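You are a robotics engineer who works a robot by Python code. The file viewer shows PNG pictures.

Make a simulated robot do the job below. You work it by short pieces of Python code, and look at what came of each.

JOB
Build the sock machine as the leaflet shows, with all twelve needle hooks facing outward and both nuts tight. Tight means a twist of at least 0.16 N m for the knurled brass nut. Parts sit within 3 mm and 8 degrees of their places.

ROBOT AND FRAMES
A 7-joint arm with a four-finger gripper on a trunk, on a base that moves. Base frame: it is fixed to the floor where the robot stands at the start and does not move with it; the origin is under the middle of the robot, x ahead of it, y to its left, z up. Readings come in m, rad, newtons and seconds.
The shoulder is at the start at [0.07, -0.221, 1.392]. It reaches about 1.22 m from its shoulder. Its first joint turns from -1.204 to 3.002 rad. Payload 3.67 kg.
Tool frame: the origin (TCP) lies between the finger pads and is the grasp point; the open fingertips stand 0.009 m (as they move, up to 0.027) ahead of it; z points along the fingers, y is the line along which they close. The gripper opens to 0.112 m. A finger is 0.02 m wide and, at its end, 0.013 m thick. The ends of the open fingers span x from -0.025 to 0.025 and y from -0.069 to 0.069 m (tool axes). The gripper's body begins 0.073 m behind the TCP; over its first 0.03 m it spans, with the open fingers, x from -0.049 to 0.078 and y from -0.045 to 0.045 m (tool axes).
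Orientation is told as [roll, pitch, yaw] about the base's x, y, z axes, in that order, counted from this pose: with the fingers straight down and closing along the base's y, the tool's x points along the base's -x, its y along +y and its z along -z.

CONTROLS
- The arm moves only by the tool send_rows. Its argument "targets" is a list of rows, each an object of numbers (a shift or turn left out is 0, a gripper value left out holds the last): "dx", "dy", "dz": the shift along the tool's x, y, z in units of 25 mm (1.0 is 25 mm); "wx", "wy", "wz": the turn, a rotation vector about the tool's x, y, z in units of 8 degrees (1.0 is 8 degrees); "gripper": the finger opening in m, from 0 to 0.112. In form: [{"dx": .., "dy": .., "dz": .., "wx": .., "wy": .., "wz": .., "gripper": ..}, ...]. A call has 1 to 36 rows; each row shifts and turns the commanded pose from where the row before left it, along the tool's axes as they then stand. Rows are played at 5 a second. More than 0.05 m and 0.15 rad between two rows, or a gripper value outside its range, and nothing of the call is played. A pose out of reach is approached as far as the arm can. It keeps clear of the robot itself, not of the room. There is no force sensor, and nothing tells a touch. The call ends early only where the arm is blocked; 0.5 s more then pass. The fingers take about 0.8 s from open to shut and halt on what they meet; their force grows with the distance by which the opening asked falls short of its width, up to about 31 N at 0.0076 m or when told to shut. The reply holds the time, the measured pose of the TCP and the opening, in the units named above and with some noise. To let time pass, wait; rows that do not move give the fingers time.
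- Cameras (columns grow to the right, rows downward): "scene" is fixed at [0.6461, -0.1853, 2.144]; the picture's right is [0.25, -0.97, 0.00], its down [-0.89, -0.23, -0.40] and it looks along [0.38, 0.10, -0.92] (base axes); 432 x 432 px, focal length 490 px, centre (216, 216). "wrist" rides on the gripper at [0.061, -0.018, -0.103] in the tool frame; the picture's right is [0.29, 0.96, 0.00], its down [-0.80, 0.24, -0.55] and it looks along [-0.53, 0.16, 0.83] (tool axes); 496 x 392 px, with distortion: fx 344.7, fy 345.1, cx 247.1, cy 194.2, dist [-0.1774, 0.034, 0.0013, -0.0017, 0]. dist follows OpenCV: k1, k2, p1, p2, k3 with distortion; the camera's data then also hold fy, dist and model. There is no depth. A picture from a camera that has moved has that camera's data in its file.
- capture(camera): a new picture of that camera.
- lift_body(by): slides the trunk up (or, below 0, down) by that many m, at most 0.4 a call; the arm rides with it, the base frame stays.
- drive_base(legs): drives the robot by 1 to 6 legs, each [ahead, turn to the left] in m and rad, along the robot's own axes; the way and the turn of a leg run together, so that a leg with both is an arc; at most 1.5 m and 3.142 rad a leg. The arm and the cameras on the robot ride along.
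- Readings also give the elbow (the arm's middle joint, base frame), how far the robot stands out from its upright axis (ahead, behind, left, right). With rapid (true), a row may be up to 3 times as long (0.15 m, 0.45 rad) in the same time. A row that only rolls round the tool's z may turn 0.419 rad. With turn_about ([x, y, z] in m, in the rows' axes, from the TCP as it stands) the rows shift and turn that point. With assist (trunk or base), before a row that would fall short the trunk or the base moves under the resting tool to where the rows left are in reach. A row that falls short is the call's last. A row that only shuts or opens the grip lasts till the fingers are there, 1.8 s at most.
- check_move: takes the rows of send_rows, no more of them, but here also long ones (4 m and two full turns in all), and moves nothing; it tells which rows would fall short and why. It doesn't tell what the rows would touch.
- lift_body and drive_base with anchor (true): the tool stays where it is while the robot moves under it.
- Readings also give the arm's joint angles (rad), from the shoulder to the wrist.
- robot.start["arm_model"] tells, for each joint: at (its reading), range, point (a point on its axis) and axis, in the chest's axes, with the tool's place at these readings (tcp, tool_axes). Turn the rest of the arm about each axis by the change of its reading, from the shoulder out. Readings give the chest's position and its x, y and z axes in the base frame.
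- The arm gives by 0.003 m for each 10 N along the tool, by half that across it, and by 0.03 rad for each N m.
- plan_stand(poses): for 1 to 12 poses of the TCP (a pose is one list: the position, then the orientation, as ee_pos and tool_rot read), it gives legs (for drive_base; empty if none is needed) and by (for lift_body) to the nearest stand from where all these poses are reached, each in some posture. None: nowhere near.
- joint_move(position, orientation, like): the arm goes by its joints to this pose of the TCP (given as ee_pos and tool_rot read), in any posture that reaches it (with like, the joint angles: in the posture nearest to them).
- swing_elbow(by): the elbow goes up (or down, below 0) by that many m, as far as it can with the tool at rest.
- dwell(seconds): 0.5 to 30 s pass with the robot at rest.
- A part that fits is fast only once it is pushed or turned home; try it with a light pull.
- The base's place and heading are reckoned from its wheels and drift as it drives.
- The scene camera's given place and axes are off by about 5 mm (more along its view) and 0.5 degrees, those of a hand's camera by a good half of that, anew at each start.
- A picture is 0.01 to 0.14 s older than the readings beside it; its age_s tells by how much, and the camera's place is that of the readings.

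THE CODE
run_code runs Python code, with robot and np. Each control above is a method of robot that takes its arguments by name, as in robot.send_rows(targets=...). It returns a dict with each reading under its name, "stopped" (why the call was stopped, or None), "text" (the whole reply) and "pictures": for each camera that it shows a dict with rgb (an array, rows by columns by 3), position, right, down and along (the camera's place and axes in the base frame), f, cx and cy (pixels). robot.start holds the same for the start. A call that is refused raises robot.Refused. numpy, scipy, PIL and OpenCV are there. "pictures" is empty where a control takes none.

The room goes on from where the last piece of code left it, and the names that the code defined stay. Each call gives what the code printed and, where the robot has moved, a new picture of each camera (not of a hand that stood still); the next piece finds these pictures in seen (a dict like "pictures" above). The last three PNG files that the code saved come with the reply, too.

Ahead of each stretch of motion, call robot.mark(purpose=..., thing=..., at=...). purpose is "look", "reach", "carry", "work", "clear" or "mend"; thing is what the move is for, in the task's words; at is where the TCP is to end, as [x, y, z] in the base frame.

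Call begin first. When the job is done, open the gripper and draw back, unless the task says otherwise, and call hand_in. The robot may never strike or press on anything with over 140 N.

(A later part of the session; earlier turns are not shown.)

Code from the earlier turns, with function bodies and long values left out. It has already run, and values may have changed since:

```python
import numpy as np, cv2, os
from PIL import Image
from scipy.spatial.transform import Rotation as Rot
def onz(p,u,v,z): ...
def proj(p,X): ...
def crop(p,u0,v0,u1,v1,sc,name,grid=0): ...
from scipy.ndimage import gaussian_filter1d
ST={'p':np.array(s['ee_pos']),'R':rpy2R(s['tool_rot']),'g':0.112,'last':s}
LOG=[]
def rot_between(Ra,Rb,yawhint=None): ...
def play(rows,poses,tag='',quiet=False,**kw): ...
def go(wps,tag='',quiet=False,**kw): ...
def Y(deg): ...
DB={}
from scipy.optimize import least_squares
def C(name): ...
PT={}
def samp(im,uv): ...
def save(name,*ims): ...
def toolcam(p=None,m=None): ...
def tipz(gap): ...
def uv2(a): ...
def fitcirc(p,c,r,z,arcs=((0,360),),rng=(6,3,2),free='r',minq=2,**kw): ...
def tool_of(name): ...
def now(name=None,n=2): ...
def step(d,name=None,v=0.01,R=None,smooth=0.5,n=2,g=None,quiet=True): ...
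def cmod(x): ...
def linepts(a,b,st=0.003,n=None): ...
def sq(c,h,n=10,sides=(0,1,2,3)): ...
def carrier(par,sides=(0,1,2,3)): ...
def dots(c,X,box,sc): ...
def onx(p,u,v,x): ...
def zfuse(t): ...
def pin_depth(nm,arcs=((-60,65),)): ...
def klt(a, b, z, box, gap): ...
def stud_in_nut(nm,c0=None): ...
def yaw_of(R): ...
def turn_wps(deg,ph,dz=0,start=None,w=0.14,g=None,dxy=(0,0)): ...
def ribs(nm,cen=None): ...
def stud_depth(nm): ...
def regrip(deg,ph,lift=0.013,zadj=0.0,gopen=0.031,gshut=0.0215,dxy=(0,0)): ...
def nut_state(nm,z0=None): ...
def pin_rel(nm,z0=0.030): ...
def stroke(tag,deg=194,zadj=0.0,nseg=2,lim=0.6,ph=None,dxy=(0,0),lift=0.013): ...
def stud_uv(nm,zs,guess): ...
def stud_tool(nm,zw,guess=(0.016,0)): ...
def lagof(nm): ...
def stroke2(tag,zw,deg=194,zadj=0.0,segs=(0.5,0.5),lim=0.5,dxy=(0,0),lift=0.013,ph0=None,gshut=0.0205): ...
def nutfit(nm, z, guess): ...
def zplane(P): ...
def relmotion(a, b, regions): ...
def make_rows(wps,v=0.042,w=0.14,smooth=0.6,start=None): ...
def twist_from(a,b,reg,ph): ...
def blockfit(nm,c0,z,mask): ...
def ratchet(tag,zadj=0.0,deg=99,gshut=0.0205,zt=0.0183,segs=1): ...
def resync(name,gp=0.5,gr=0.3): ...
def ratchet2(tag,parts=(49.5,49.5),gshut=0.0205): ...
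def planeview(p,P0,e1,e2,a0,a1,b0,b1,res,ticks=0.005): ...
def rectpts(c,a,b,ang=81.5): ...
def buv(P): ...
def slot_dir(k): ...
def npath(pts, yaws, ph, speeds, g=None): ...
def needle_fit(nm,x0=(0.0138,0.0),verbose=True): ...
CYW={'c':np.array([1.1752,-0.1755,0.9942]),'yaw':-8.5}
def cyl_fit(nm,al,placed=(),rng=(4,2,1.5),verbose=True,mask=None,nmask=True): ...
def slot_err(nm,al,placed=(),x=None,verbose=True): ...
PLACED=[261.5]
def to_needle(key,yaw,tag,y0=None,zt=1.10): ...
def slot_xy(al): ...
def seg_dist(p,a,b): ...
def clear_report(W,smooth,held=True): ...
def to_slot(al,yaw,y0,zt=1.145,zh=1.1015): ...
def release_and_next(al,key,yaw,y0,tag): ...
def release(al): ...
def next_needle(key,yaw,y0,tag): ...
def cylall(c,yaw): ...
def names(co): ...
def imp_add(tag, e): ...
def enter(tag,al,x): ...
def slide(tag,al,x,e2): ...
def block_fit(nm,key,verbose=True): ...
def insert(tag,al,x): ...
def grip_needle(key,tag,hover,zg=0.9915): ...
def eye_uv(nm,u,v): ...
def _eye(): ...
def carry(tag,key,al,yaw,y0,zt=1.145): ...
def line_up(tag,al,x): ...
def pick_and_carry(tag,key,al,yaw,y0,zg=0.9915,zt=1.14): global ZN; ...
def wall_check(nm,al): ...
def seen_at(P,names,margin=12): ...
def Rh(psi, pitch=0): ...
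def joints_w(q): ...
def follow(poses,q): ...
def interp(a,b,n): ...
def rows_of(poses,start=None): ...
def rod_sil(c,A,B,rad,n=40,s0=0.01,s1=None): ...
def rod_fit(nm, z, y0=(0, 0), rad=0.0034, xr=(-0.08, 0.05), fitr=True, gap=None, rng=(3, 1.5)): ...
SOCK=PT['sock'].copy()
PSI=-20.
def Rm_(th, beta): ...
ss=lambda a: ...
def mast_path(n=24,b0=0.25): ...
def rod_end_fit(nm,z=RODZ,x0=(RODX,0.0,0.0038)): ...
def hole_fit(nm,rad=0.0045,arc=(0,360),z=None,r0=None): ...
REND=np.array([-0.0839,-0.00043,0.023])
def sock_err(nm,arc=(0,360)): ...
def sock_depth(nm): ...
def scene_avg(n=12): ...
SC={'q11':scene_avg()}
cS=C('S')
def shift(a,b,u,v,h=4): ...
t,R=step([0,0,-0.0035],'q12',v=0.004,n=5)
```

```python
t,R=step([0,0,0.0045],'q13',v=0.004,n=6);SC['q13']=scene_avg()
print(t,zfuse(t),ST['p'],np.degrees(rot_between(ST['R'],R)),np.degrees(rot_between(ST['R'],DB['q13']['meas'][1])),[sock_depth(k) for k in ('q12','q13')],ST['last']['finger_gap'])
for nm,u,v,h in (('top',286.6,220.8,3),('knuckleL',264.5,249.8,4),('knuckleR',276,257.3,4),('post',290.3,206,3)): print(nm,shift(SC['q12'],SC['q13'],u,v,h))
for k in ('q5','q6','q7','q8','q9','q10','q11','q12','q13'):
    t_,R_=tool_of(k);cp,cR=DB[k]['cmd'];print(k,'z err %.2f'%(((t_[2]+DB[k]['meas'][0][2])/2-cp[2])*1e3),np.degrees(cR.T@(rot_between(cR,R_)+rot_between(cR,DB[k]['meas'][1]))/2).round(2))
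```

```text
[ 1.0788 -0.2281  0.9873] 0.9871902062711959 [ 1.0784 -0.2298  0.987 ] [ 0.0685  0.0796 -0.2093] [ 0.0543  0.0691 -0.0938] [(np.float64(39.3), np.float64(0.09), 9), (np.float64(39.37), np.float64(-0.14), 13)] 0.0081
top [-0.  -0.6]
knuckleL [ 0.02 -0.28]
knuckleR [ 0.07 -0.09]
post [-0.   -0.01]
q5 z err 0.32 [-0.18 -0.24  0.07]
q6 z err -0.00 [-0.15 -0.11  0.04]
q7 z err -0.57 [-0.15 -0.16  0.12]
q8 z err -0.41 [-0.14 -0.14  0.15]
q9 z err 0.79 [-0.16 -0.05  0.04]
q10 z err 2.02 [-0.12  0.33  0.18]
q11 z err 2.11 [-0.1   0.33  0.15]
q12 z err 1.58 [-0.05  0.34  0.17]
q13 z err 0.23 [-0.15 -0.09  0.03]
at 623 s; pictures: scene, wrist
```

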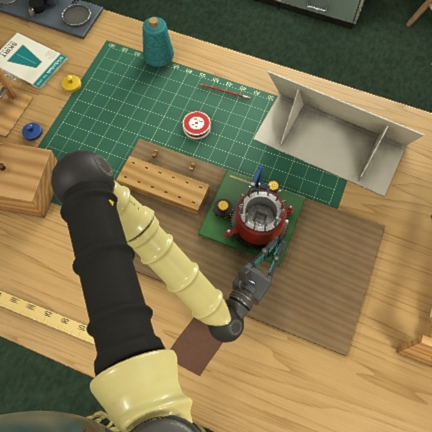

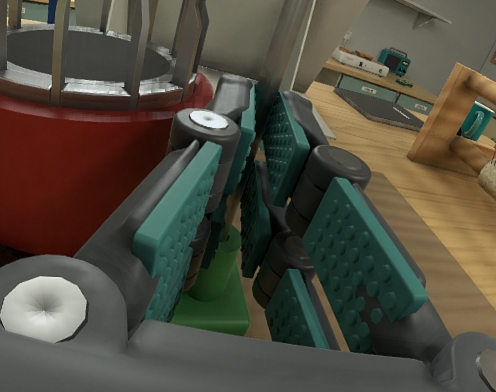

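```python
for L in LOG[-11:]: print(L[1].round(4),list(L[3].get('pictures',{}).keys()))
names_=[k for k in DB if k not in ('S','tmp')]
S_=seen_at(SOCK,names_)
out=[]
for d_,nm,uv in S_:
    c=C(nm);v_=SOCK-c['position'];out.append((round(float(np.degrees(np.arccos(-v_[2]/np.linalg.norm(v_)))),1),d_,nm,uv))
out.sort(key=lambda a:a[0]);print(out[:14])
def boost(im,k=3.0): return np.clip(im.astype(float)*k,0,255).astype(np.uint8)
ims=[boost(crop(DB[nm],uv[0]-14,uv[1]-14,uv[0]+14,uv[1]+14,9,None)) for a_,d_,nm,uv in out[:8]]
Image.fromarray(np.vstack([np.hstack(ims[:4]),np.hstack(ims[4:8])])).save('/tmp/a.png')
```

```text
[ 0.9497 -0.0854  0.914 ] []
[ 0.9497 -0.0854  0.944 ] []
[ 1.0785 -0.2295  1.0403] []
[ 1.0786 -0.2301  1.0279] []
[ 1.0786 -0.2301  1.0215] []
[ 1.0784 -0.2298  1.0005] []
[ 1.0784 -0.2298  0.9935] []
[ 1.0784 -0.2298  0.9885] []
[ 1.0784 -0.2298  0.986 ] []
[ 1.0784 -0.2298  0.9825] []
[ 1.0784 -0.2298  0.987 ] []
[(17.5, 0.251, 's1', array([321.,  69.])), (18.4, 0.27, 'a0u', array([346.,  49.])), (18.8, 0.27, 'a0h', array([349.,  50.])), (19.2, 0.264, 'a0l', array([351.,  52.])), (19.7, 0.258, 'a0i', array([353.,  55.])), (22.4, 0.223, 'a0j', array([367.,  65.])), (22.5, 0.22, 'a0m', array([367.,  70.])), (22.7, 0.219, 'a0k', array([369.,  67.])), (22.7, 0.222, 'a0p', array([368.,  67.])), (23.1, 0.219, 'a0o', array([371.,  67.])), (23.9, 0.279, 'a8h', array([388.,  52.])), (24.1, 0.275, 'a8l', array([393.,  47.])), (25.0, 0.267, 'a8i', array([397.,  52.])), (25.7, 0.264, 'a8u', array([400.,  55.]))]
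at 623 s; pictures: a.png
```

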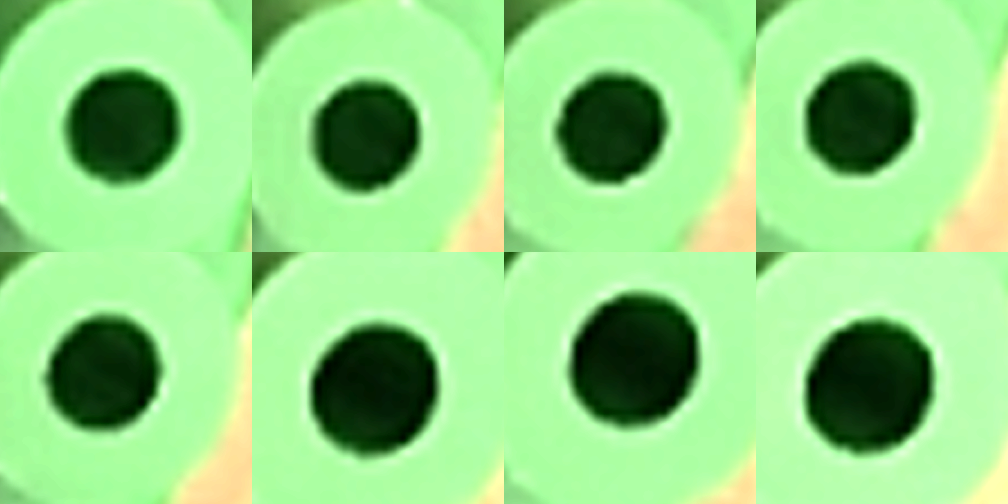

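```python
def qerr(k):
    t_,R_=tool_of(k);cp,cR=DB[k]['cmd'];print(k,'z %.4f'%((t_[2]+DB[k]['meas'][0][2])/2),'z err %.2f'%(((t_[2]+DB[k]['meas'][0][2])/2-cp[2])*1e3),np.degrees(cR.T@(rot_between(cR,R_)+rot_between(cR,DB[k]['meas'][1]))/2).round(2),sock_depth(k))
t,R=step([0,0,-0.0026],'q14',v=0.004,n=6);SC['q14']=scene_avg();qerr('q12');qerr('q13');qerr('q14')
for a_,b_ in (('q13','q14'),('q12','q14'),('q11','q14')):
    print(a_,b_,[(nm,shift(SC[a_],SC[b_],u,v,h).tolist()) for nm,u,v,h in (('top',286.6,220.8,3),('kL',264.5,249.8,4),('kR',276,257.3,4))])
save('/tmp/a.png',*[crop(DB[k],200,215,250,275,5,None,grid=10) for k in ('q11','q12','q13','q14')])
```

```text
q12 z 0.9840 z err 1.58 [-0.05  0.34  0.17] (np.float64(41.6), np.float64(-0.8), 13)
q13 z 0.9872 z err 0.23 [-0.15 -0.09  0.03] (np.float64(39.37), np.float64(-0.12), 14)
q14 z 0.9840 z err -0.35 [-0.13 -0.1   0.09] (np.float64(40.99), np.float64(-0.77), 13)
q13 q14 [('top', [-0.01, 0.04]), ('kL', [0.01, 0.01]), ('kR', [-0.05, 0.01])]
q12 q14 [('top', [-0.08, -0.19]), ('kL', [0.0, -0.3]), ('kR', [-0.17, -0.28])]
q11 q14 [('top', [-0.17, -0.02]), ('kL', [-0.08, 0.12]), ('kR', [-0.34, 0.16])]
at 624 s; pictures: scene, wrist, a.png
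```

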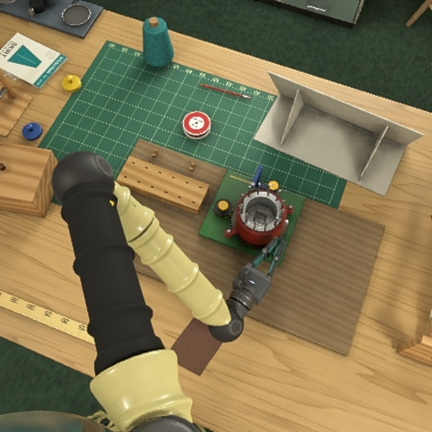

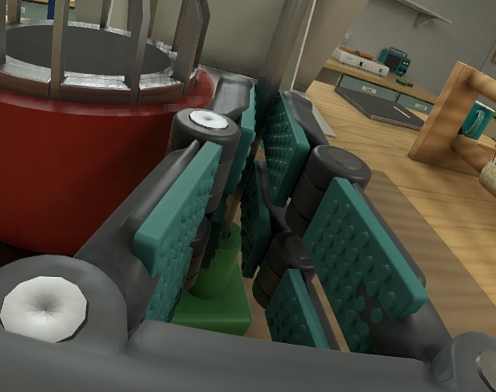

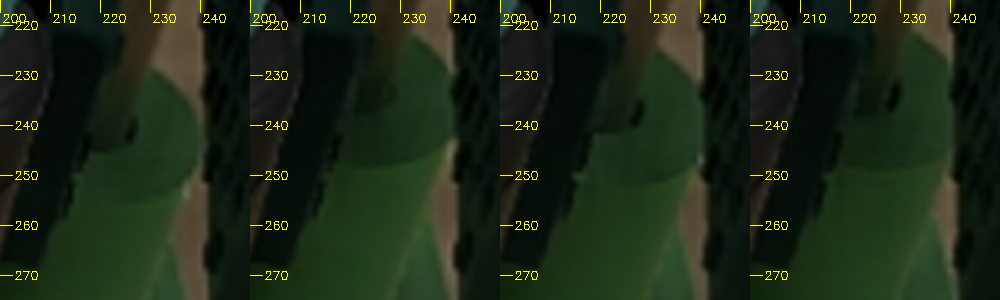

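```python
cS=dict(C('S'));cS['rgb']=SC['q14']['rgb']
tops=np.array([np.r_[CYW['c'][:2]+0.0525*uv2(a_-0.5)[:2],1.042] for a_ in PLACED])
t,R=tool_of('q14')
X=np.r_[tops,[t+R@[x_,0,0.023] for x_ in (0.134,0.143)],[t+R@[0.025,y_,0.026] for y_ in (-0.017,-0.004,0.004,0.017)]]
print(proj(cS,X).round(1)[-6:])
save('/tmp/a.png',dots(cS,X,(230,180,300,250),14))
# rod length from the stored pictures
cA=C('q1');tq,Rq=tool_of('q1');endA=tool_of('q3')[0]+tool_of('q3')[1]@REND;print('A',endA)
for nm,uv in (('aAh',(478.7,121.8)),('a0h',(484.3,97.6)),('s1',(483,95))):
    print(nm,onz(C(nm),*uv,0.892),np.linalg.norm(onz(C(nm),*uv,0.892)-endA))
save('/tmp/b.png',*[crop(DB[nm],u-12,v-12,u+12,v+12,14,None,grid=5) for nm,u,v in (('aAh',478,122),('a0h',483,98),('s1',482,96))])
```

```text
[[285.5 222.8]
 [286.  221.3]
 [274.5 235.2]
 [279.  237.9]
 [281.7 239.6]
 [286.2 242.3]]
A [ 0.9611 -0.0017  0.8919]
aAh [ 0.9319 -0.2159  0.892 ] 0.2162054709897928
a0h [ 0.934  -0.2161  0.892 ] 0.21608377646632243
s1 [ 0.9305 -0.2162  0.892 ] 0.21664363736789727
at 624 s; pictures: a.png, b.png
```

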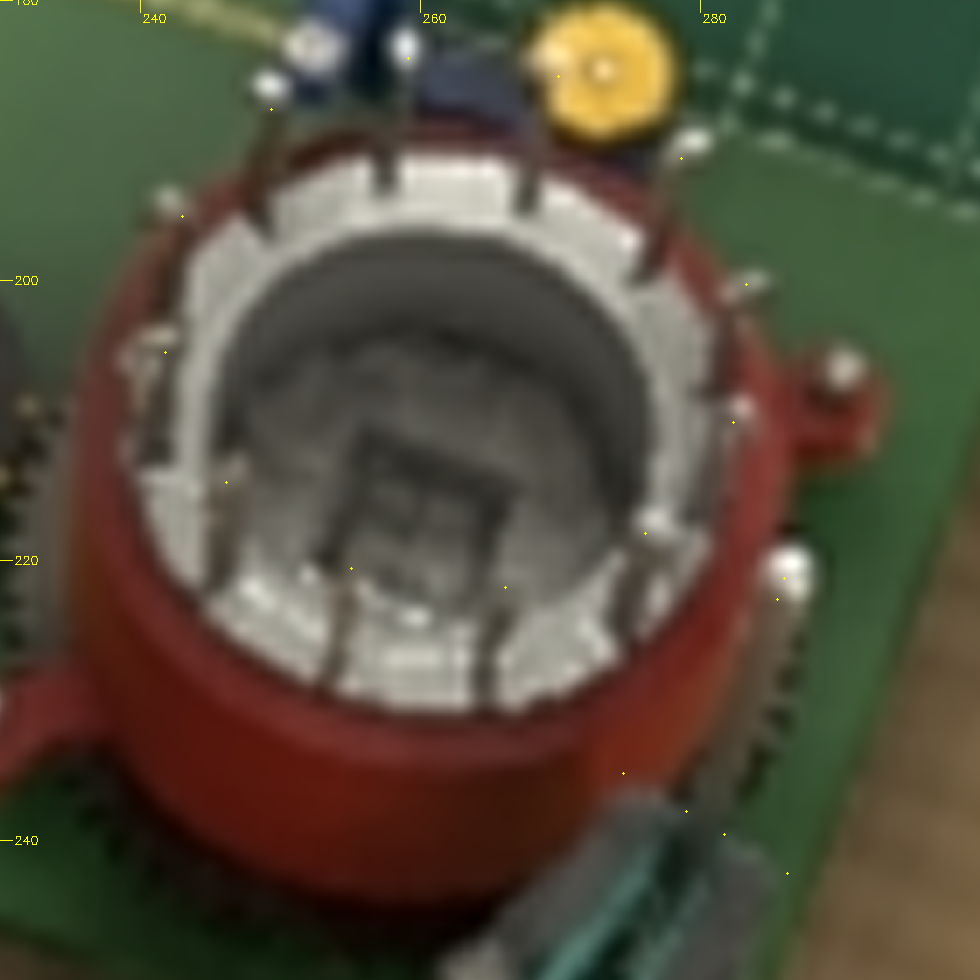

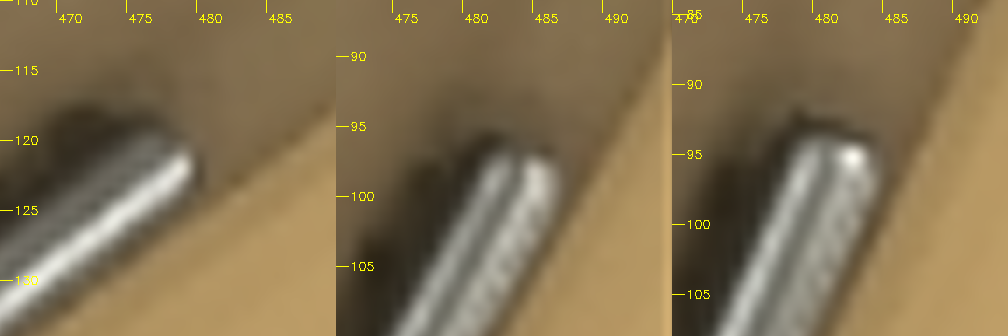

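```python
p0=ST['p'].copy();zf=uv2(PSI)
goal=p0-0.055*zf;goal[2]=1.125
robot.mark(purpose='clear',thing='mast',at=[float(v) for v in goal])
r1,p1=make_rows([dict(g=0.018,n=3)],smooth=0)
W=[dict(p=p0-0.022*zf+[0,0,0.004],v=0.012),dict(p=p0-0.045*zf+[0,0,0.045],v=0.025,g=0.03),dict(p=goal,R=Rm_(80,-24),v=0.035,g=0.04)]
r2,p2=make_rows(W,smooth=0.5,start=p1[-1])
print(robot.check_move(targets=r1+r2)['text'])
r=play(r1+r2,p1+p2,'',False);t,R=now('q15',6);resync('q15');SC['q15']=scene_avg()
c=C('q15');zs=np.array([[SOCK[0],SOCK[1],z_] for z_ in (0.942,1.0,1.05,1.1,1.12,1.13)]);print(proj(c,zs))
save('/tmp/a.png',dots(c,zs,(0,0,496,392),2))
```

```text
would fall short: row 10, 11, 12 (row 10: joint 4 at its end (1 is at the shoulder); short by 0.012 m and 0.017 rad; the last pose is in reach with the trunk moved by -0.55 m; with assist the robot looks for a place from which the rows are in reach)
 t=626.7 pos [ 1.0327 -0.2113  1.0847] rpy° [  0.74  84.28 158.59] gap 0.0365 err mm [  6.   -0.3 -40.3] rot° [-1.75 -3.91  1.86] q [ 1.7  -0.2  -0.46  2.52 -2.35 -1.6   0.89]  
[[194.6351 267.6835]
 [211.6361 213.0811]
 [231.9777 148.8402]
 [259.7162  63.0975]
 [273.2569  22.043 ]
 [280.5526   0.1509]]
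at 627 s; pictures: scene, wrist, a.png
```

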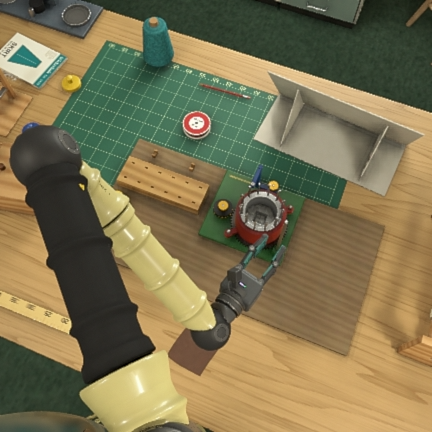

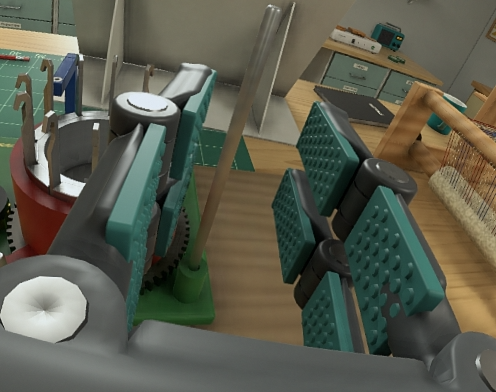

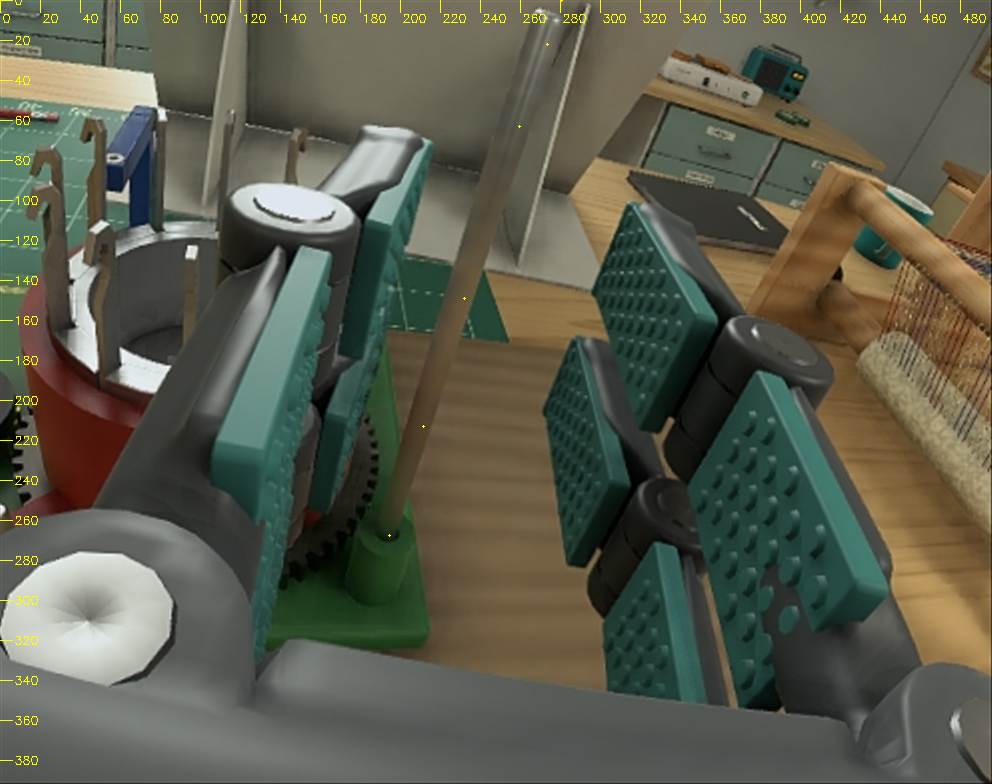

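```python
print(ST['last']['text'])
save('/tmp/a.png',crop(DB['q15'],245,0,300,55,10,None,grid=5),crop(DB['q15'],170,240,225,310,8,None,grid=5))
CAPP=PT['yellow'].copy()
names_=[k for k in DB if k not in ('S','tmp')]
S_=seen_at(CAPP,names_,25);print(S_)
ims=[crop(DB[nm],uv[0]-50,uv[1]-50,uv[0]+50,uv[1]+50,2.5,None) for d_,nm,uv in S_[:12]]
while len(ims)%4: ims.append(ims[0]*0)
Image.fromarray(np.vstack([np.hstack(ims[i:i+4]) for i in range(0,len(ims),4)])).save('/tmp/b.png')
```

```text
time_s: 626.7
ee_pos: [1.0327, -0.2113, 1.0847]
tool_rot: [0.013, 1.471, 2.768]
finger_gap: 0.0365
joint angles: [1.705, -0.204, -0.459, 2.515, -2.353, -1.6, 0.892]
elbow: [0.9784, 0.1953, 1.4273]
out of reach, approached as far as the arm can: row 10 (row 10: joint 4 at its end (1 is at the shoulder); short by 0.013 m and 0.017 rad)
joints allow a turn about the tool's z of: [2.618, -4.014]
trunk travel left (down, up): [-0.84, 0.0]
robot x, y, heading: [0.409, 0.0307, 0.503]
stands out: [0.672, 0.28, 0.3, 0.556]
chest position: [0.4103, 0.0292, 1.3902]
chest axes: [[0.8761, 0.4821, -0.0005], [-0.4821, 0.8761, 0.0006], [0.0007, -0.0003, 1.0]]
[(0.198, 'a1d', array([375., 114.])), (0.198, 'a1g', array([375., 113.])), (0.223, 'a3d', array([446., 142.])), (0.224, 'a3g', array([447., 143.])), (0.228, 'a1v', array([360.,  98.])), (0.239, 'a7g', array([412., 192.])), (0.251, 'a3v', array([426., 119.]))]
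at 627 s; pictures: a.png, b.png
```

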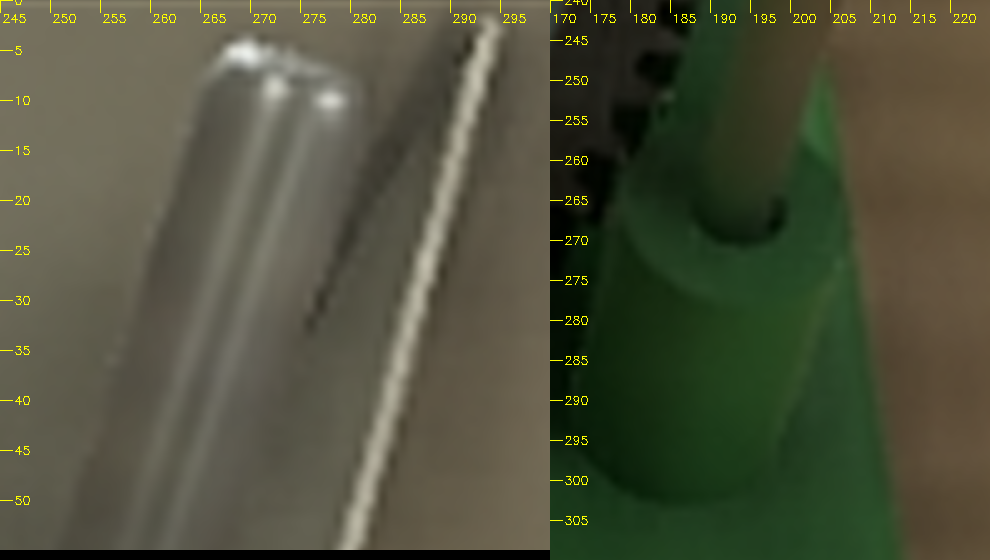

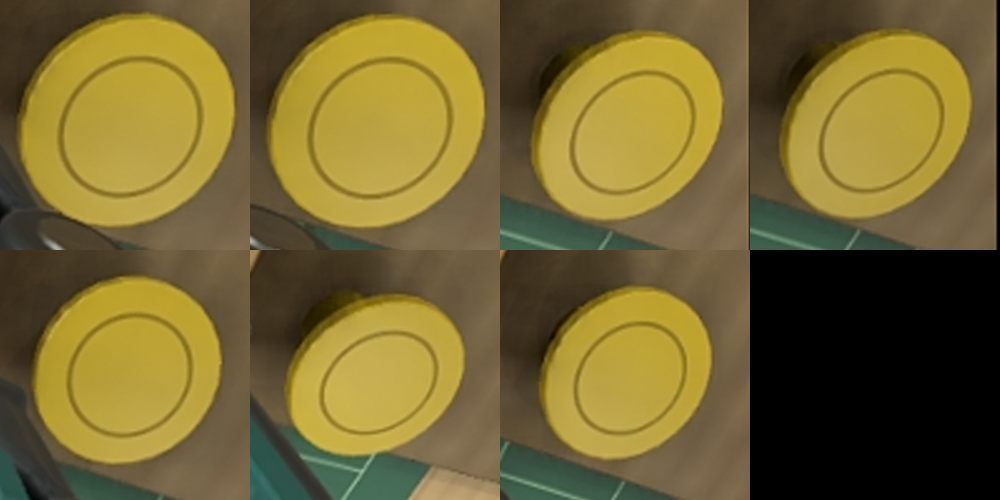

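```python
views=[(C(k),((0,360),)) for k in ('a1d','a1g','a3d','a3g','a1v','a7g','a3v')]
def ringfit(views,c,r):
    # dark engraved ring: darkest point along the normal
    x=np.r_[c,r];a=np.radians(np.arange(0,360,6.));U=np.c_[np.cos(a),np.sin(a),0*a];T=np.c_[-np.sin(a),np.cos(a),0*a]
    for g in (5,3,2):
        E=[]
        for p,_ in views:
            X=x[:3]+x[3]*U;uv=proj(p,X);tt=proj(p,X+1e-4*T)-uv;tt/=np.linalg.norm(tt,axis=1)[:,None];n=np.c_[tt[:,1],-tt[:,0]]
            s_=np.arange(-g,g+0.01,0.1);pr=samp(p['rgb'].astype(float),uv[:,None]+s_[None,:,None]*n[:,None]).mean(2);pr=gaussian_filter1d(pr,5,axis=1)
            E.append((uv+s_[pr.argmin(1)][:,None]*n,n))
        rr=least_squares(lambda x:np.concatenate([((proj(p,x[:3]+x[3]*U)-m)*n).sum(1) for (p,_),(m,n) in zip(views,E)]),x,x_scale=1e-3,loss='cauchy',f_scale=0.5);x=rr.x
    return x,float(np.median(np.abs(rr.fun)))
xr,res=ringfit(views,CAPP,0.0155);print(xr,res)
for k in ('a1d','a3d','a7g'): print(k,fitcirc(C(k),xr[:2],0.024,xr[2]-0.002,rng=(3,2),chan=(0.5,0.5,-1)))
a_=np.radians(np.arange(0,360,10));circ=np.c_[np.cos(a_),np.sin(a_),0*a_]
ims=[]
for k in ('a7g','a7d','aBh','a4h'):
    uv=proj(C(k),xr[None,:3])[0];h_=45 if k[1]=='7' else 25
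    X=np.r_[xr[:3]+0.024*circ,xr[:3]+0.024*circ-[0,0,0.005],np.r_[xr[:2],0.888]+0.011*circ]
    ims.append(dots(C(k),X,(uv[0]-h_,uv[1]-h_-5,uv[0]+h_,uv[1]+h_-5),250/h_))
Image.fromarray(np.vstack([np.hstack([i[:495,:495] for i in ims[:2]]),np.hstack([i[:495,:495] for i in ims[2:]])])).save('/tmp/a.png')
```

```text
[1.1537 0.2275 0.9205 0.0153] 0.3008148568750034
a1d (array([1.1535, 0.2275, 0.0238]), (118, 0.2))
a3d (array([1.1529, 0.2282, 0.0238]), (113, 0.22))
a7g (array([1.1531, 0.2283, 0.0239]), (92, 0.11))
at 627 s; pictures: a.png
```

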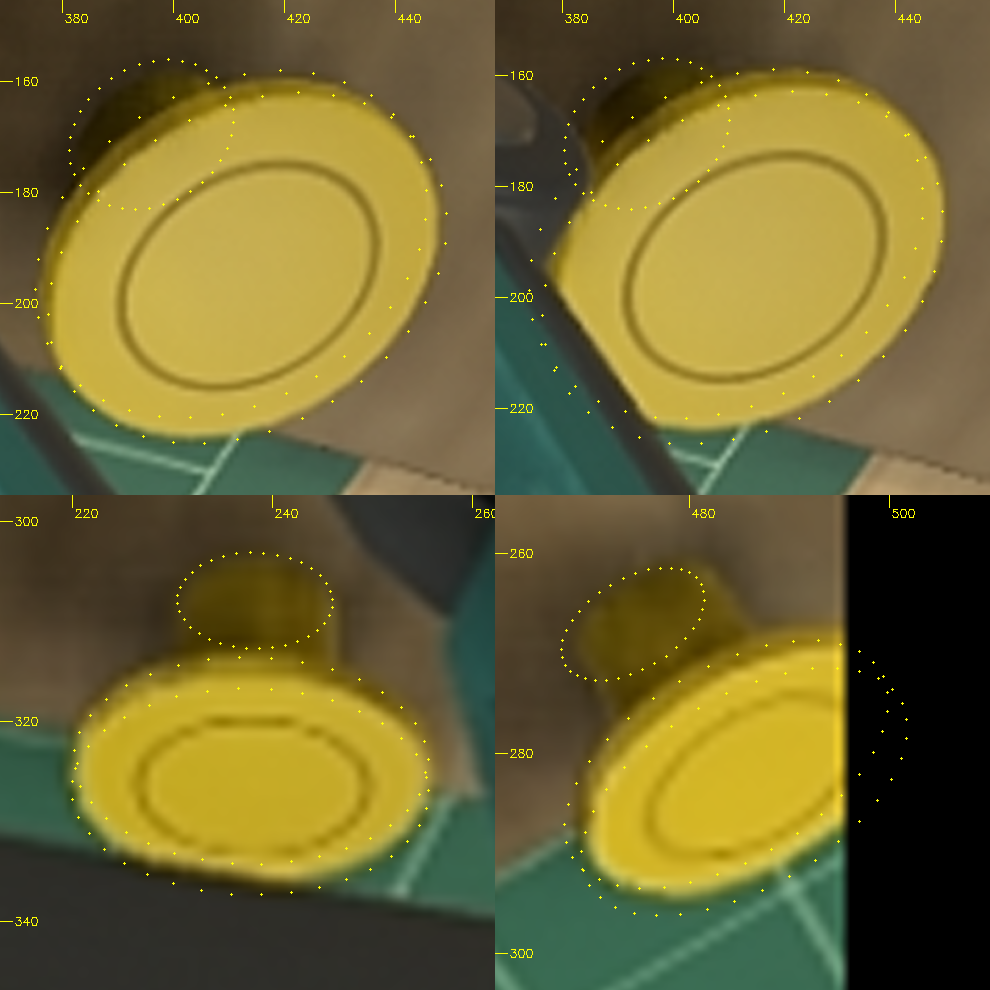

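```python
CAPC=np.array([1.1535,0.2277,0.920])
t,R=now('q15',6);m_,Rm2=DB['q15']['meas'];ST['p']=(t+m_)/2;ST['R']=Rot.from_rotvec(rot_between(R,Rm2)/2).as_matrix()@R;ST['g']=0.037
th0=np.degrees(np.arcsin(np.clip(ST['R'][2,0],-1,1)));z_=ST['R'][:,2];be0=np.degrees(np.arctan2(z_[1],z_[0]));print(ST['p'],th0,be0,np.degrees(rot_between(Rm_(th0,be0),ST['R'])))
def cap_path(n=20,t0=0.1,b1=0.8,c1=(0.0,0.12,-0.005)):
    p0=ST['p'].copy();hov=np.r_[CAPC[:2],0.975];c1=p0+np.array(c1);c2=hov+[-0.01,-0.04,0.14];P=[]
    dR=rot_between(Rm_(th0,be0),ST['R'])
    for k in range(1,n+1):
        s=k/n;p=(1-s)**3*p0+3*s*(1-s)**2*c1+3*s*s*(1-s)*c2+s**3*hov
        th=th0*(1-np.clip((s-t0)/(0.85-t0),0,1));be=be0+(-98.5-be0)*np.clip(s/b1,0,1)
        P.append((p,Rot.from_rotvec(dR*(1-s)).as_matrix()@Rm_(th,be)))
    return P
q_now=np.array(ST['last']['joint angles'])
for t0_,b1_ in ((0.0,0.85),(0.1,0.7),(0.2,0.6)):
    P=cap_path(t0=t0_,b1=b1_);Q,E=follow(P,q_now)
    print(t0_,b1_,'maxstep',np.abs(np.diff(np.r_[[q_now],Q],axis=0)).max(0).round(2),'q4',Q[:6,3].round(2),'end',Q[-1].round(2),E.max().round(4))
    print(robot.check_move(targets=rows_of(P))['text'])
P=cap_path(t0=0.1,b1=0.7)
for p,R in P[:10]+P[10::3]: print(p.round(3),'tips',(p+R@[0,-0.04,0.027]).round(3),(p+R@[0,0.04,0.027]).round(3),'wrist',(p+R@[0,0,-0.235]).round(3))
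```

```text
[ 1.0332 -0.2111  1.0842] 84.31034073771879 -22.215185810627496 [-0.0444  0.0179  0.0048]
0.0 0.85 maxstep [0.11 0.09 0.06 0.07 0.22 0.16 0.2 ] q4 [2.51 2.51 2.5  2.46 2.42 2.36] end [ 2.08  0.2   0.26  1.73 -0.74 -0.48 -0.28] 0.0043
would fall short: row 1 (row 1: joint 4 at its end (1 is at the shoulder); short by 0.014 m and 0.087 rad; another posture of the arm reaches the last pose; with assist the robot looks for a place from which the rows are in reach)
0.1 0.7 maxstep [0.11 0.07 0.08 0.07 0.17 0.15 0.15] q4 [2.49 2.46 2.44 2.41 2.36 2.31] end [ 2.06  0.26  0.33  1.73 -0.89 -0.54 -0.18] 0.0
every row is in reach
0.2 0.6 maxstep [0.1  0.07 0.08 0.07 0.17 0.12 0.16] q4 [2.49 2.45 2.4  2.33 2.29 2.23] end [ 2.05  0.29  0.35  1.73 -0.94 -0.56 -0.15] 0.0
every row is in reach
[ 1.034 -0.192  1.084] tips [ 1.076 -0.169  1.081] [ 1.039 -0.24   1.081] wrist [ 0.827 -0.083  1.107]
[ 1.036 -0.171  1.084] tips [ 1.081 -0.152  1.081] [ 1.037 -0.219  1.081] wrist [ 0.84  -0.043  1.107]
[ 1.04  -0.148  1.084] tips [ 1.086 -0.133  1.079] [ 1.036 -0.195  1.079] wrist [ 0.86  -0.004  1.13 ]
[ 1.045 -0.123  1.084] tips [ 1.091 -0.112  1.076] [ 1.036 -0.17   1.077] wrist [0.883 0.033 1.153]
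[ 1.051 -0.098  1.085] tips [ 1.097 -0.09   1.074] [ 1.036 -0.142  1.074] wrist [0.91  0.067 1.175]
[ 1.057 -0.071  1.085] tips [ 1.104 -0.067  1.072] [ 1.038 -0.113  1.072] wrist [0.938 0.099 1.196]
[ 1.065 -0.044  1.085] tips [ 1.111 -0.043  1.07 ] [ 1.041 -0.083  1.07 ] wrist [0.968 0.126 1.215]
[ 1.073 -0.016  1.084] tips [ 1.118 -0.019  1.067] [ 1.045 -0.052  1.067] wrist [0.998 0.149 1.233]
[1.081 0.011 1.082] tips [1.125 0.006 1.063] [ 1.049 -0.02   1.063] wrist [1.028 0.168 1.249]
[1.09  0.038 1.08 ] tips [1.132 0.031 1.059] [1.055 0.012 1.059] wrist [1.055 0.183 1.262]
[1.098 0.065 1.077] tips [1.14  0.055 1.054] [1.061 0.045 1.054] wrist [1.08  0.194 1.272]
[1.123 0.138 1.059] tips [1.162 0.124 1.034] [1.082 0.136 1.034] wrist [1.133 0.205 1.284]
[1.143 0.195 1.027] tips [1.182 0.189 1.   ] [1.103 0.201 1.   ] wrist [1.143 0.195 1.262]
[1.154 0.228 0.975] tips [1.193 0.222 0.948] [1.114 0.234 0.948] wrist [1.154 0.228 1.21 ]
at 627 s; pictures: scene, wrist
```

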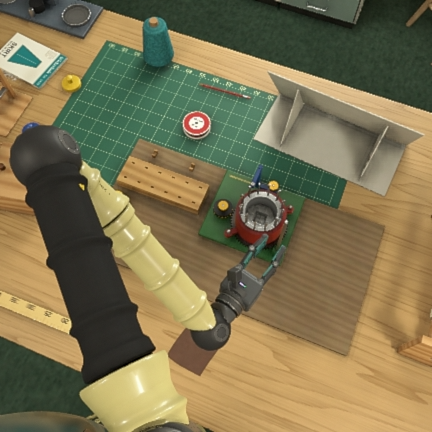

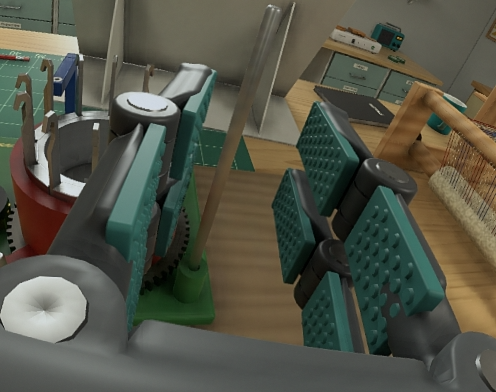

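```python
P=cap_path(n=22,t0=0.15,b1=0.65)
W=[dict(p=p,R=R,n=1.0,g=0.037+(0.060-0.037)*np.clip((k-4)/10,0,1)) for k,(p,R) in enumerate(P)]
rows,poses=make_rows(W,smooth=0.6);c_=robot.check_move(targets=rows)['text'];print(len(rows),c_)
if 'every row is in reach' in c_:
    robot.mark(purpose='reach',thing='cap',at=[float(CAPC[0]),float(CAPC[1]),0.932])
    r=play(rows,poses,'',False);t,R=now('y1',5)
    print(t,ST['p'],np.degrees(rot_between(ST['R'],R)))
    xr,res=ringfit([(C('y1'),None)],CAPC,0.0153);print(xr,res)
    save('/tmp/a.png',dots(C('y1'),np.r_[CAPC+0.0153*circ,CAPC+0.0238*circ-[0,0,0.002]],(130,30,380,260),4))
```

```text
25 every row is in reach
 t=632.1 pos [1.1509 0.2251 0.9739] rpy° [-0.11 -0.06 81.47] gap 0.0598 err mm [-2.6 -2.6 -1.1] rot° [ 0.04 -0.12 -0.03] q [ 2.03  0.34  0.4   1.73 -1.04 -0.6  -0.08]  
[1.1531 0.2272 0.9731] [1.1535 0.2277 0.975 ] [ 0.1882 -0.0517 -0.0356]
[1.127  0.3914 0.5153 0.0568] 0.050104695897807
at 632 s; pictures: scene, wrist, a.png
```

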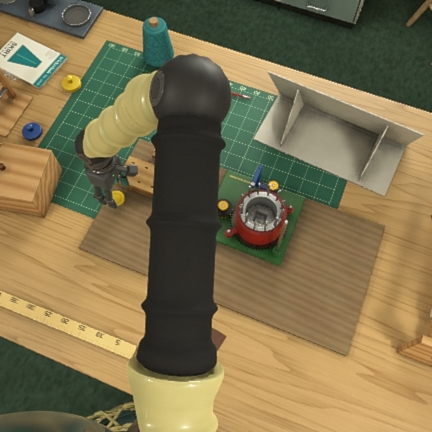

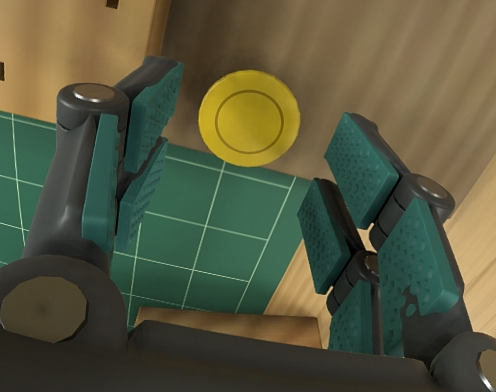

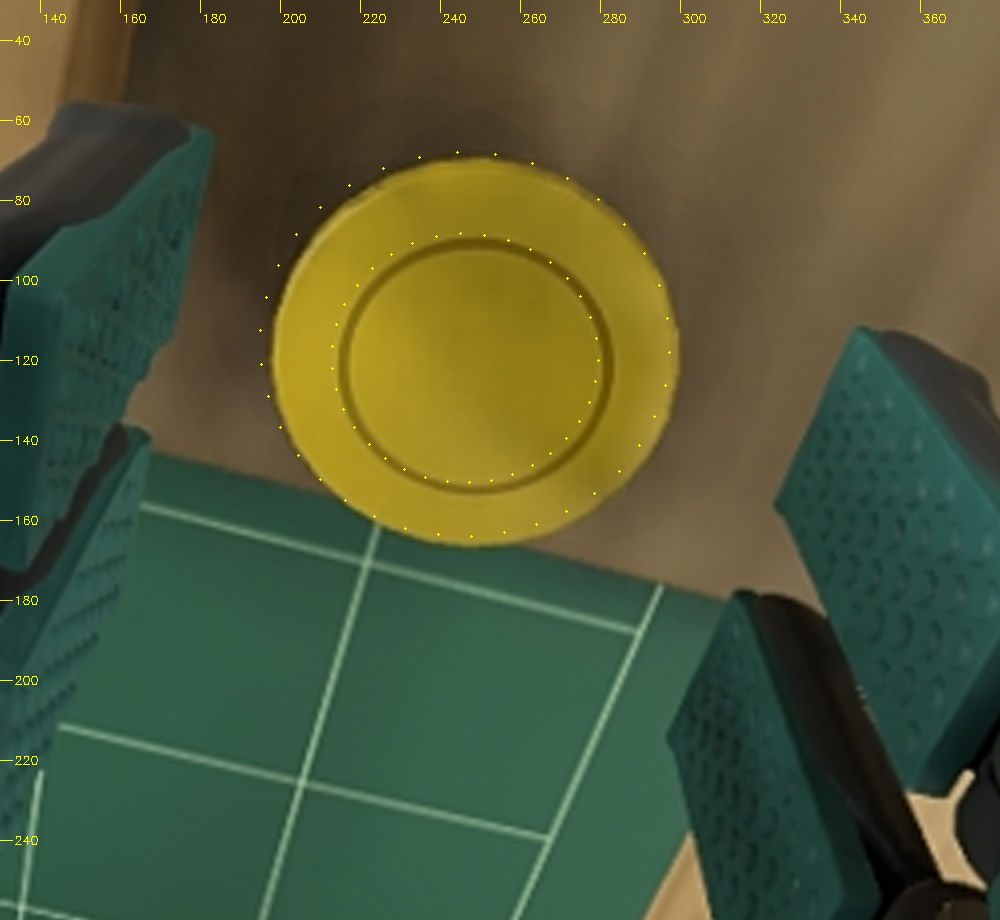

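```python
def ring_tool(nm,x0,r=0.0153,tilt=False):
    tc=toolcam(DB[nm]);a=np.radians(np.arange(0,360,4.));U=np.c_[np.cos(a),np.sin(a),0*a];T=np.c_[-np.sin(a),np.cos(a),0*a]
    x=np.r_[x0,0,0]
    def mod(x): return x[:3]+r*U@Rot.from_rotvec([x[3],x[4],0]).as_matrix().T
    for g in (6,3,2):
        X=mod(x);uv=proj(tc,X);tt=proj(tc,X+1e-4*T)-uv;tt/=np.linalg.norm(tt,axis=1)[:,None];n=np.c_[tt[:,1],-tt[:,0]]
        s_=np.arange(-g,g+0.01,0.05);pr=samp(tc['rgb'].astype(float),uv[:,None]+s_[None,:,None]*n[:,None]).mean(2);pr=gaussian_filter1d(pr,16,axis=1)
        m=uv+s_[pr.argmin(1)][:,None]*n
        rr=least_squares(lambda x:np.r_[((proj(tc,mod(x))-m)*n).sum(1),x[3:]*(1 if tilt else 1e4)],x,x_scale=1e-3,loss='cauchy',f_scale=0.4);x=rr.x
    return x,float(np.median(np.abs(rr.fun)))
resync('y1',0.8,0.5);t,R=tool_of('y1');xc,res=ring_tool('y1',R.T@(CAPC-t));print(xc*1e3,res,t+R@xc[:3])
print(tipz(0.057),tipz(0.047))
p0=ST['p'].copy();lat=ST['R']@[0.8*xc[0],0.8*xc[1],0];dz_=-(xc[2]-0.0125)
go([dict(p=p0+lat+[0,0,-0.012],v=0.01,g=0.057),dict(p=p0+lat+[0,0,dz_],v=0.012)],smooth=0.5)
t,R=now('y2',5);xc2,res=ring_tool('y2',[0,0,0.0125]);print(t,xc2*1e3,res,t+R@xc2[:3])
save('/tmp/a.png',crop(DB['y2'],100,20,420,280,3,None))
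```

```text
[-1.0621  1.2586 53.311   0.      0.0001] 0.047441882544517644 [1.1521 0.2286 0.9198]
0.02530424938465398 0.02631660501131083
 t=633.7 pos [1.1512 0.2263 0.9327] rpy° [ 0.   -0.17 81.47] gap 0.0572 err mm [-0.2 -1.2 -0.3] rot° [ 0.11  0.02 -0.01] q [ 1.96  0.31  0.39  1.7  -1.06 -0.56 -0.07]  
[1.1515 0.2273 0.9322] [-0.1448  0.9388 13.2732 -0.0002  0.0004] 0.09543073640934288 [1.1506 0.2277 0.9189]
at 634 s; pictures: scene, wrist, a.png
```

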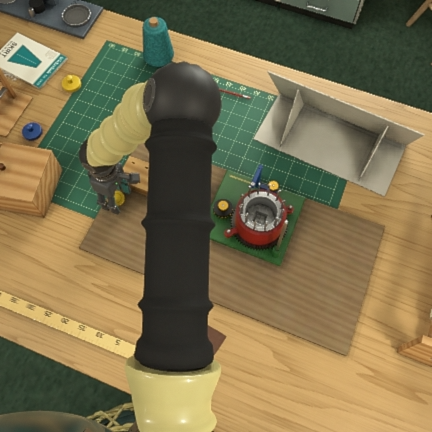

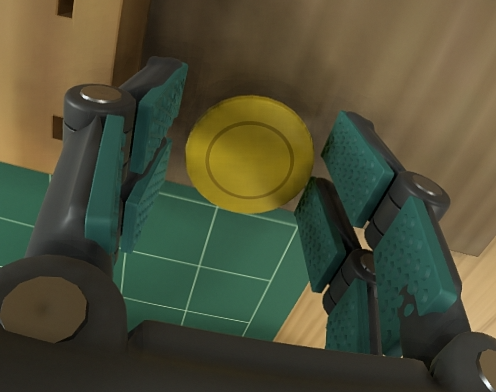

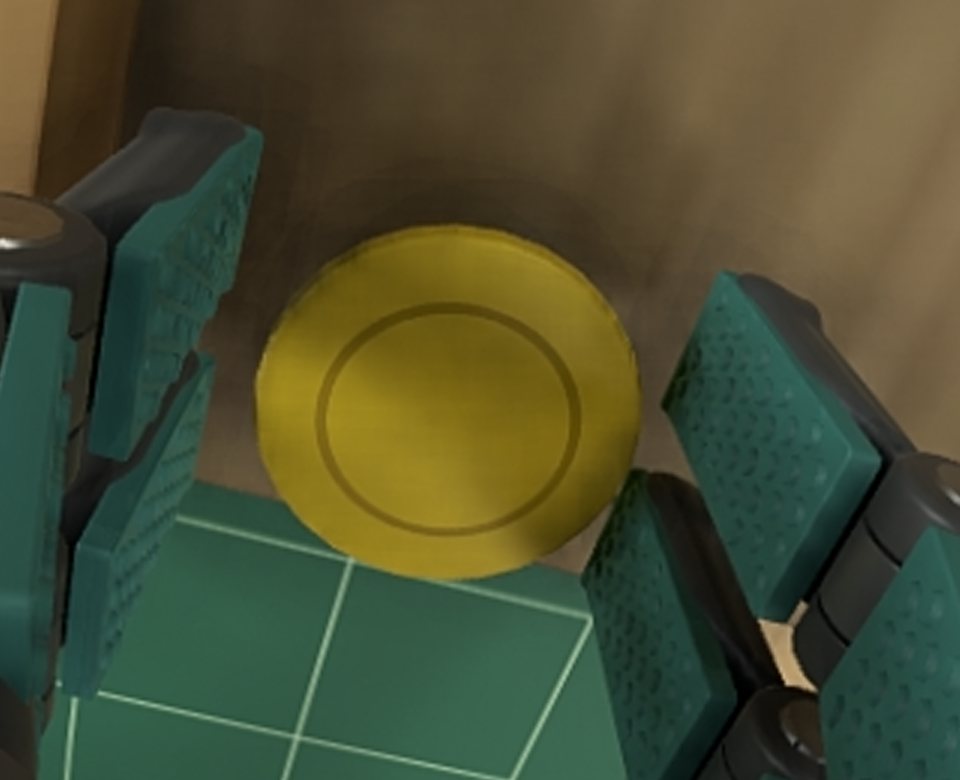

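```python
go([dict(p=ST['p']+ST['R']@[0,0.0006,0],g=0.049,n=1),dict(g=0.035,n=2),dict(n=1)],smooth=0)
t,R=now('y3',5);xc3,res=ring_tool('y3',xc2[:3],tilt=True);print(t,xc3[:3]*1e3,np.degrees(xc3[3:]),res)
print(ring_tool('y2',xc2[:3],tilt=True)[0]*[1e3,1e3,1e3,57.3,57.3])
save('/tmp/a.png',crop(DB['y3'],100,20,420,280,3,None))
```

```text
t=635.3 pos [1.1514 0.2277 0.9316] rpy° [ 0.11 -0.11 81.59] gap 0.0463 err mm [ 0.5  0.2 -1.4] rot° [0.07 0.14 0.1 ] q [ 1.96  0.31  0.39  1.7  -1.06 -0.56 -0.07]  
[1.1518 0.2278 0.9323] [ 0.4468 -0.2664 12.3518] [-0.3594  0.598 ] 0.08864104543083007
[-0.0804  0.9079 13.1323 -0.2538  0.3762]
at 635 s; pictures: scene, wrist, a.png
```

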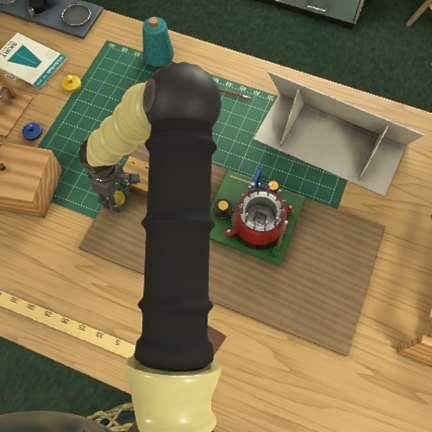

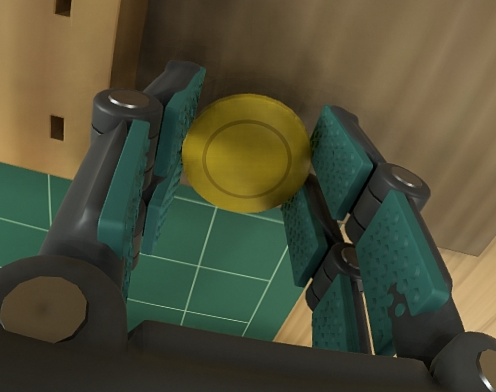

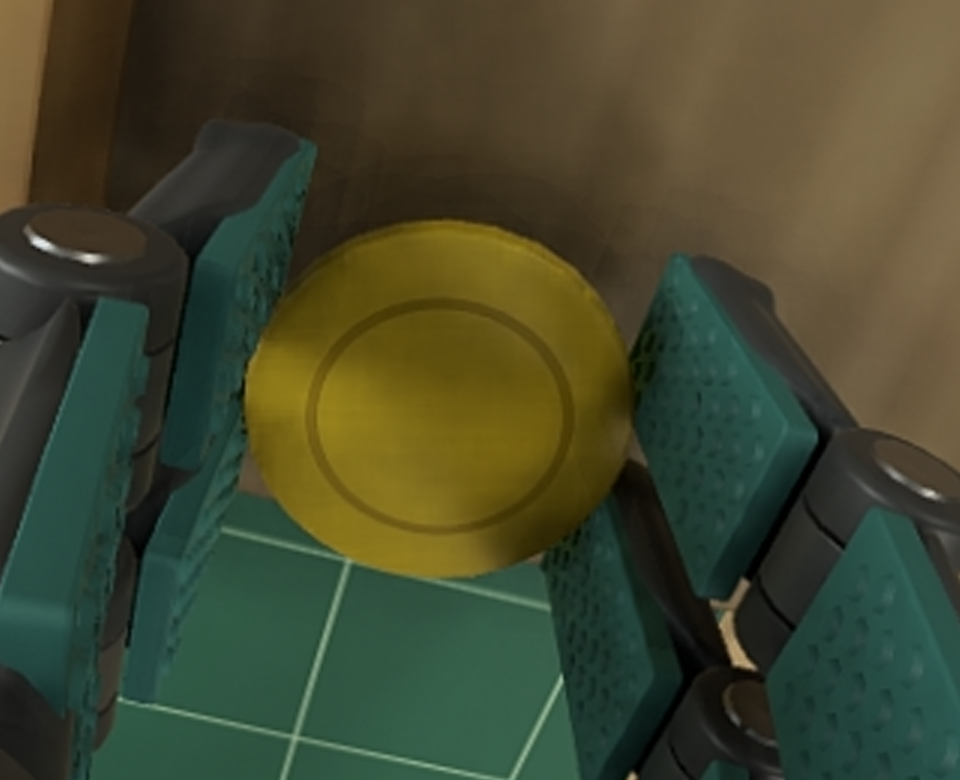

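```python
MT=np.array([1.1006,-0.2359,1.1265]);CAPB=0.0442
R1=Y(81.5);pre=MT-R1@[0.032,0,0];pre[2]=MT[2]+0.013+CAPB
p0=ST['p'].copy();c1=p0+[0,0,0.17];c2=pre+[0.02,0.2,0.02]
W=[dict(p=p0+[0,0,0.02],v=0.012)]
p1=p0+[0,0,0.02]
for k in range(1,21):
    s=k/20;W.append(dict(p=(1-s)**3*p1+3*s*(1-s)**2*c1+3*s*s*(1-s)*c2+s**3*pre,R=R1,v=0.04 if k<18 else 0.025))
rows,poses=make_rows(W,smooth=0.6);c_=robot.check_move(targets=rows)['text'];print(len(rows),c_)
if 'every row is in reach' in c_:
    robot.mark(purpose='carry',thing='cap',at=[float(MT[0]),float(MT[1]),1.151])
    r=play(rows,poses,'',False);t,R=now('y4',8);resync('y4')
    xc4,res=ring_tool('y4',xc3[:3],tilt=True);print(t,xc4[:3]*1e3,np.degrees(xc4[3:]),res)
    c=C('y4');print(proj(c,np.array([MT,SOCK])))
    save('/tmp/a.png',crop(DB['y4'],0,0,496,392,2,None))
    save('/tmp/b.png',dots(c,np.r_[MT+0.004*circ,SOCK+0.011*circ],(220,0,310,70),11))
```

```text
19 every row is in reach
 t=640.1 pos [ 1.1051 -0.205   1.1829] rpy° [ 0.06  0.11 81.42] gap 0.0463 err mm [-0.2 -0.8 -0.8] rot° [-0.1   0.07 -0.09] q [ 2.96  0.73 -0.4   2.17 -0.97 -0.71 -0.71]  
[ 1.1073 -0.2052  1.1832] [ 0.5814 -0.2785 12.2642] [-0.0446  0.6427] 0.0969079492124453
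[[272.0107  54.0644]
 [259.2439  13.8859]]
at 640 s; pictures: scene, wrist, a.png, b.png
```

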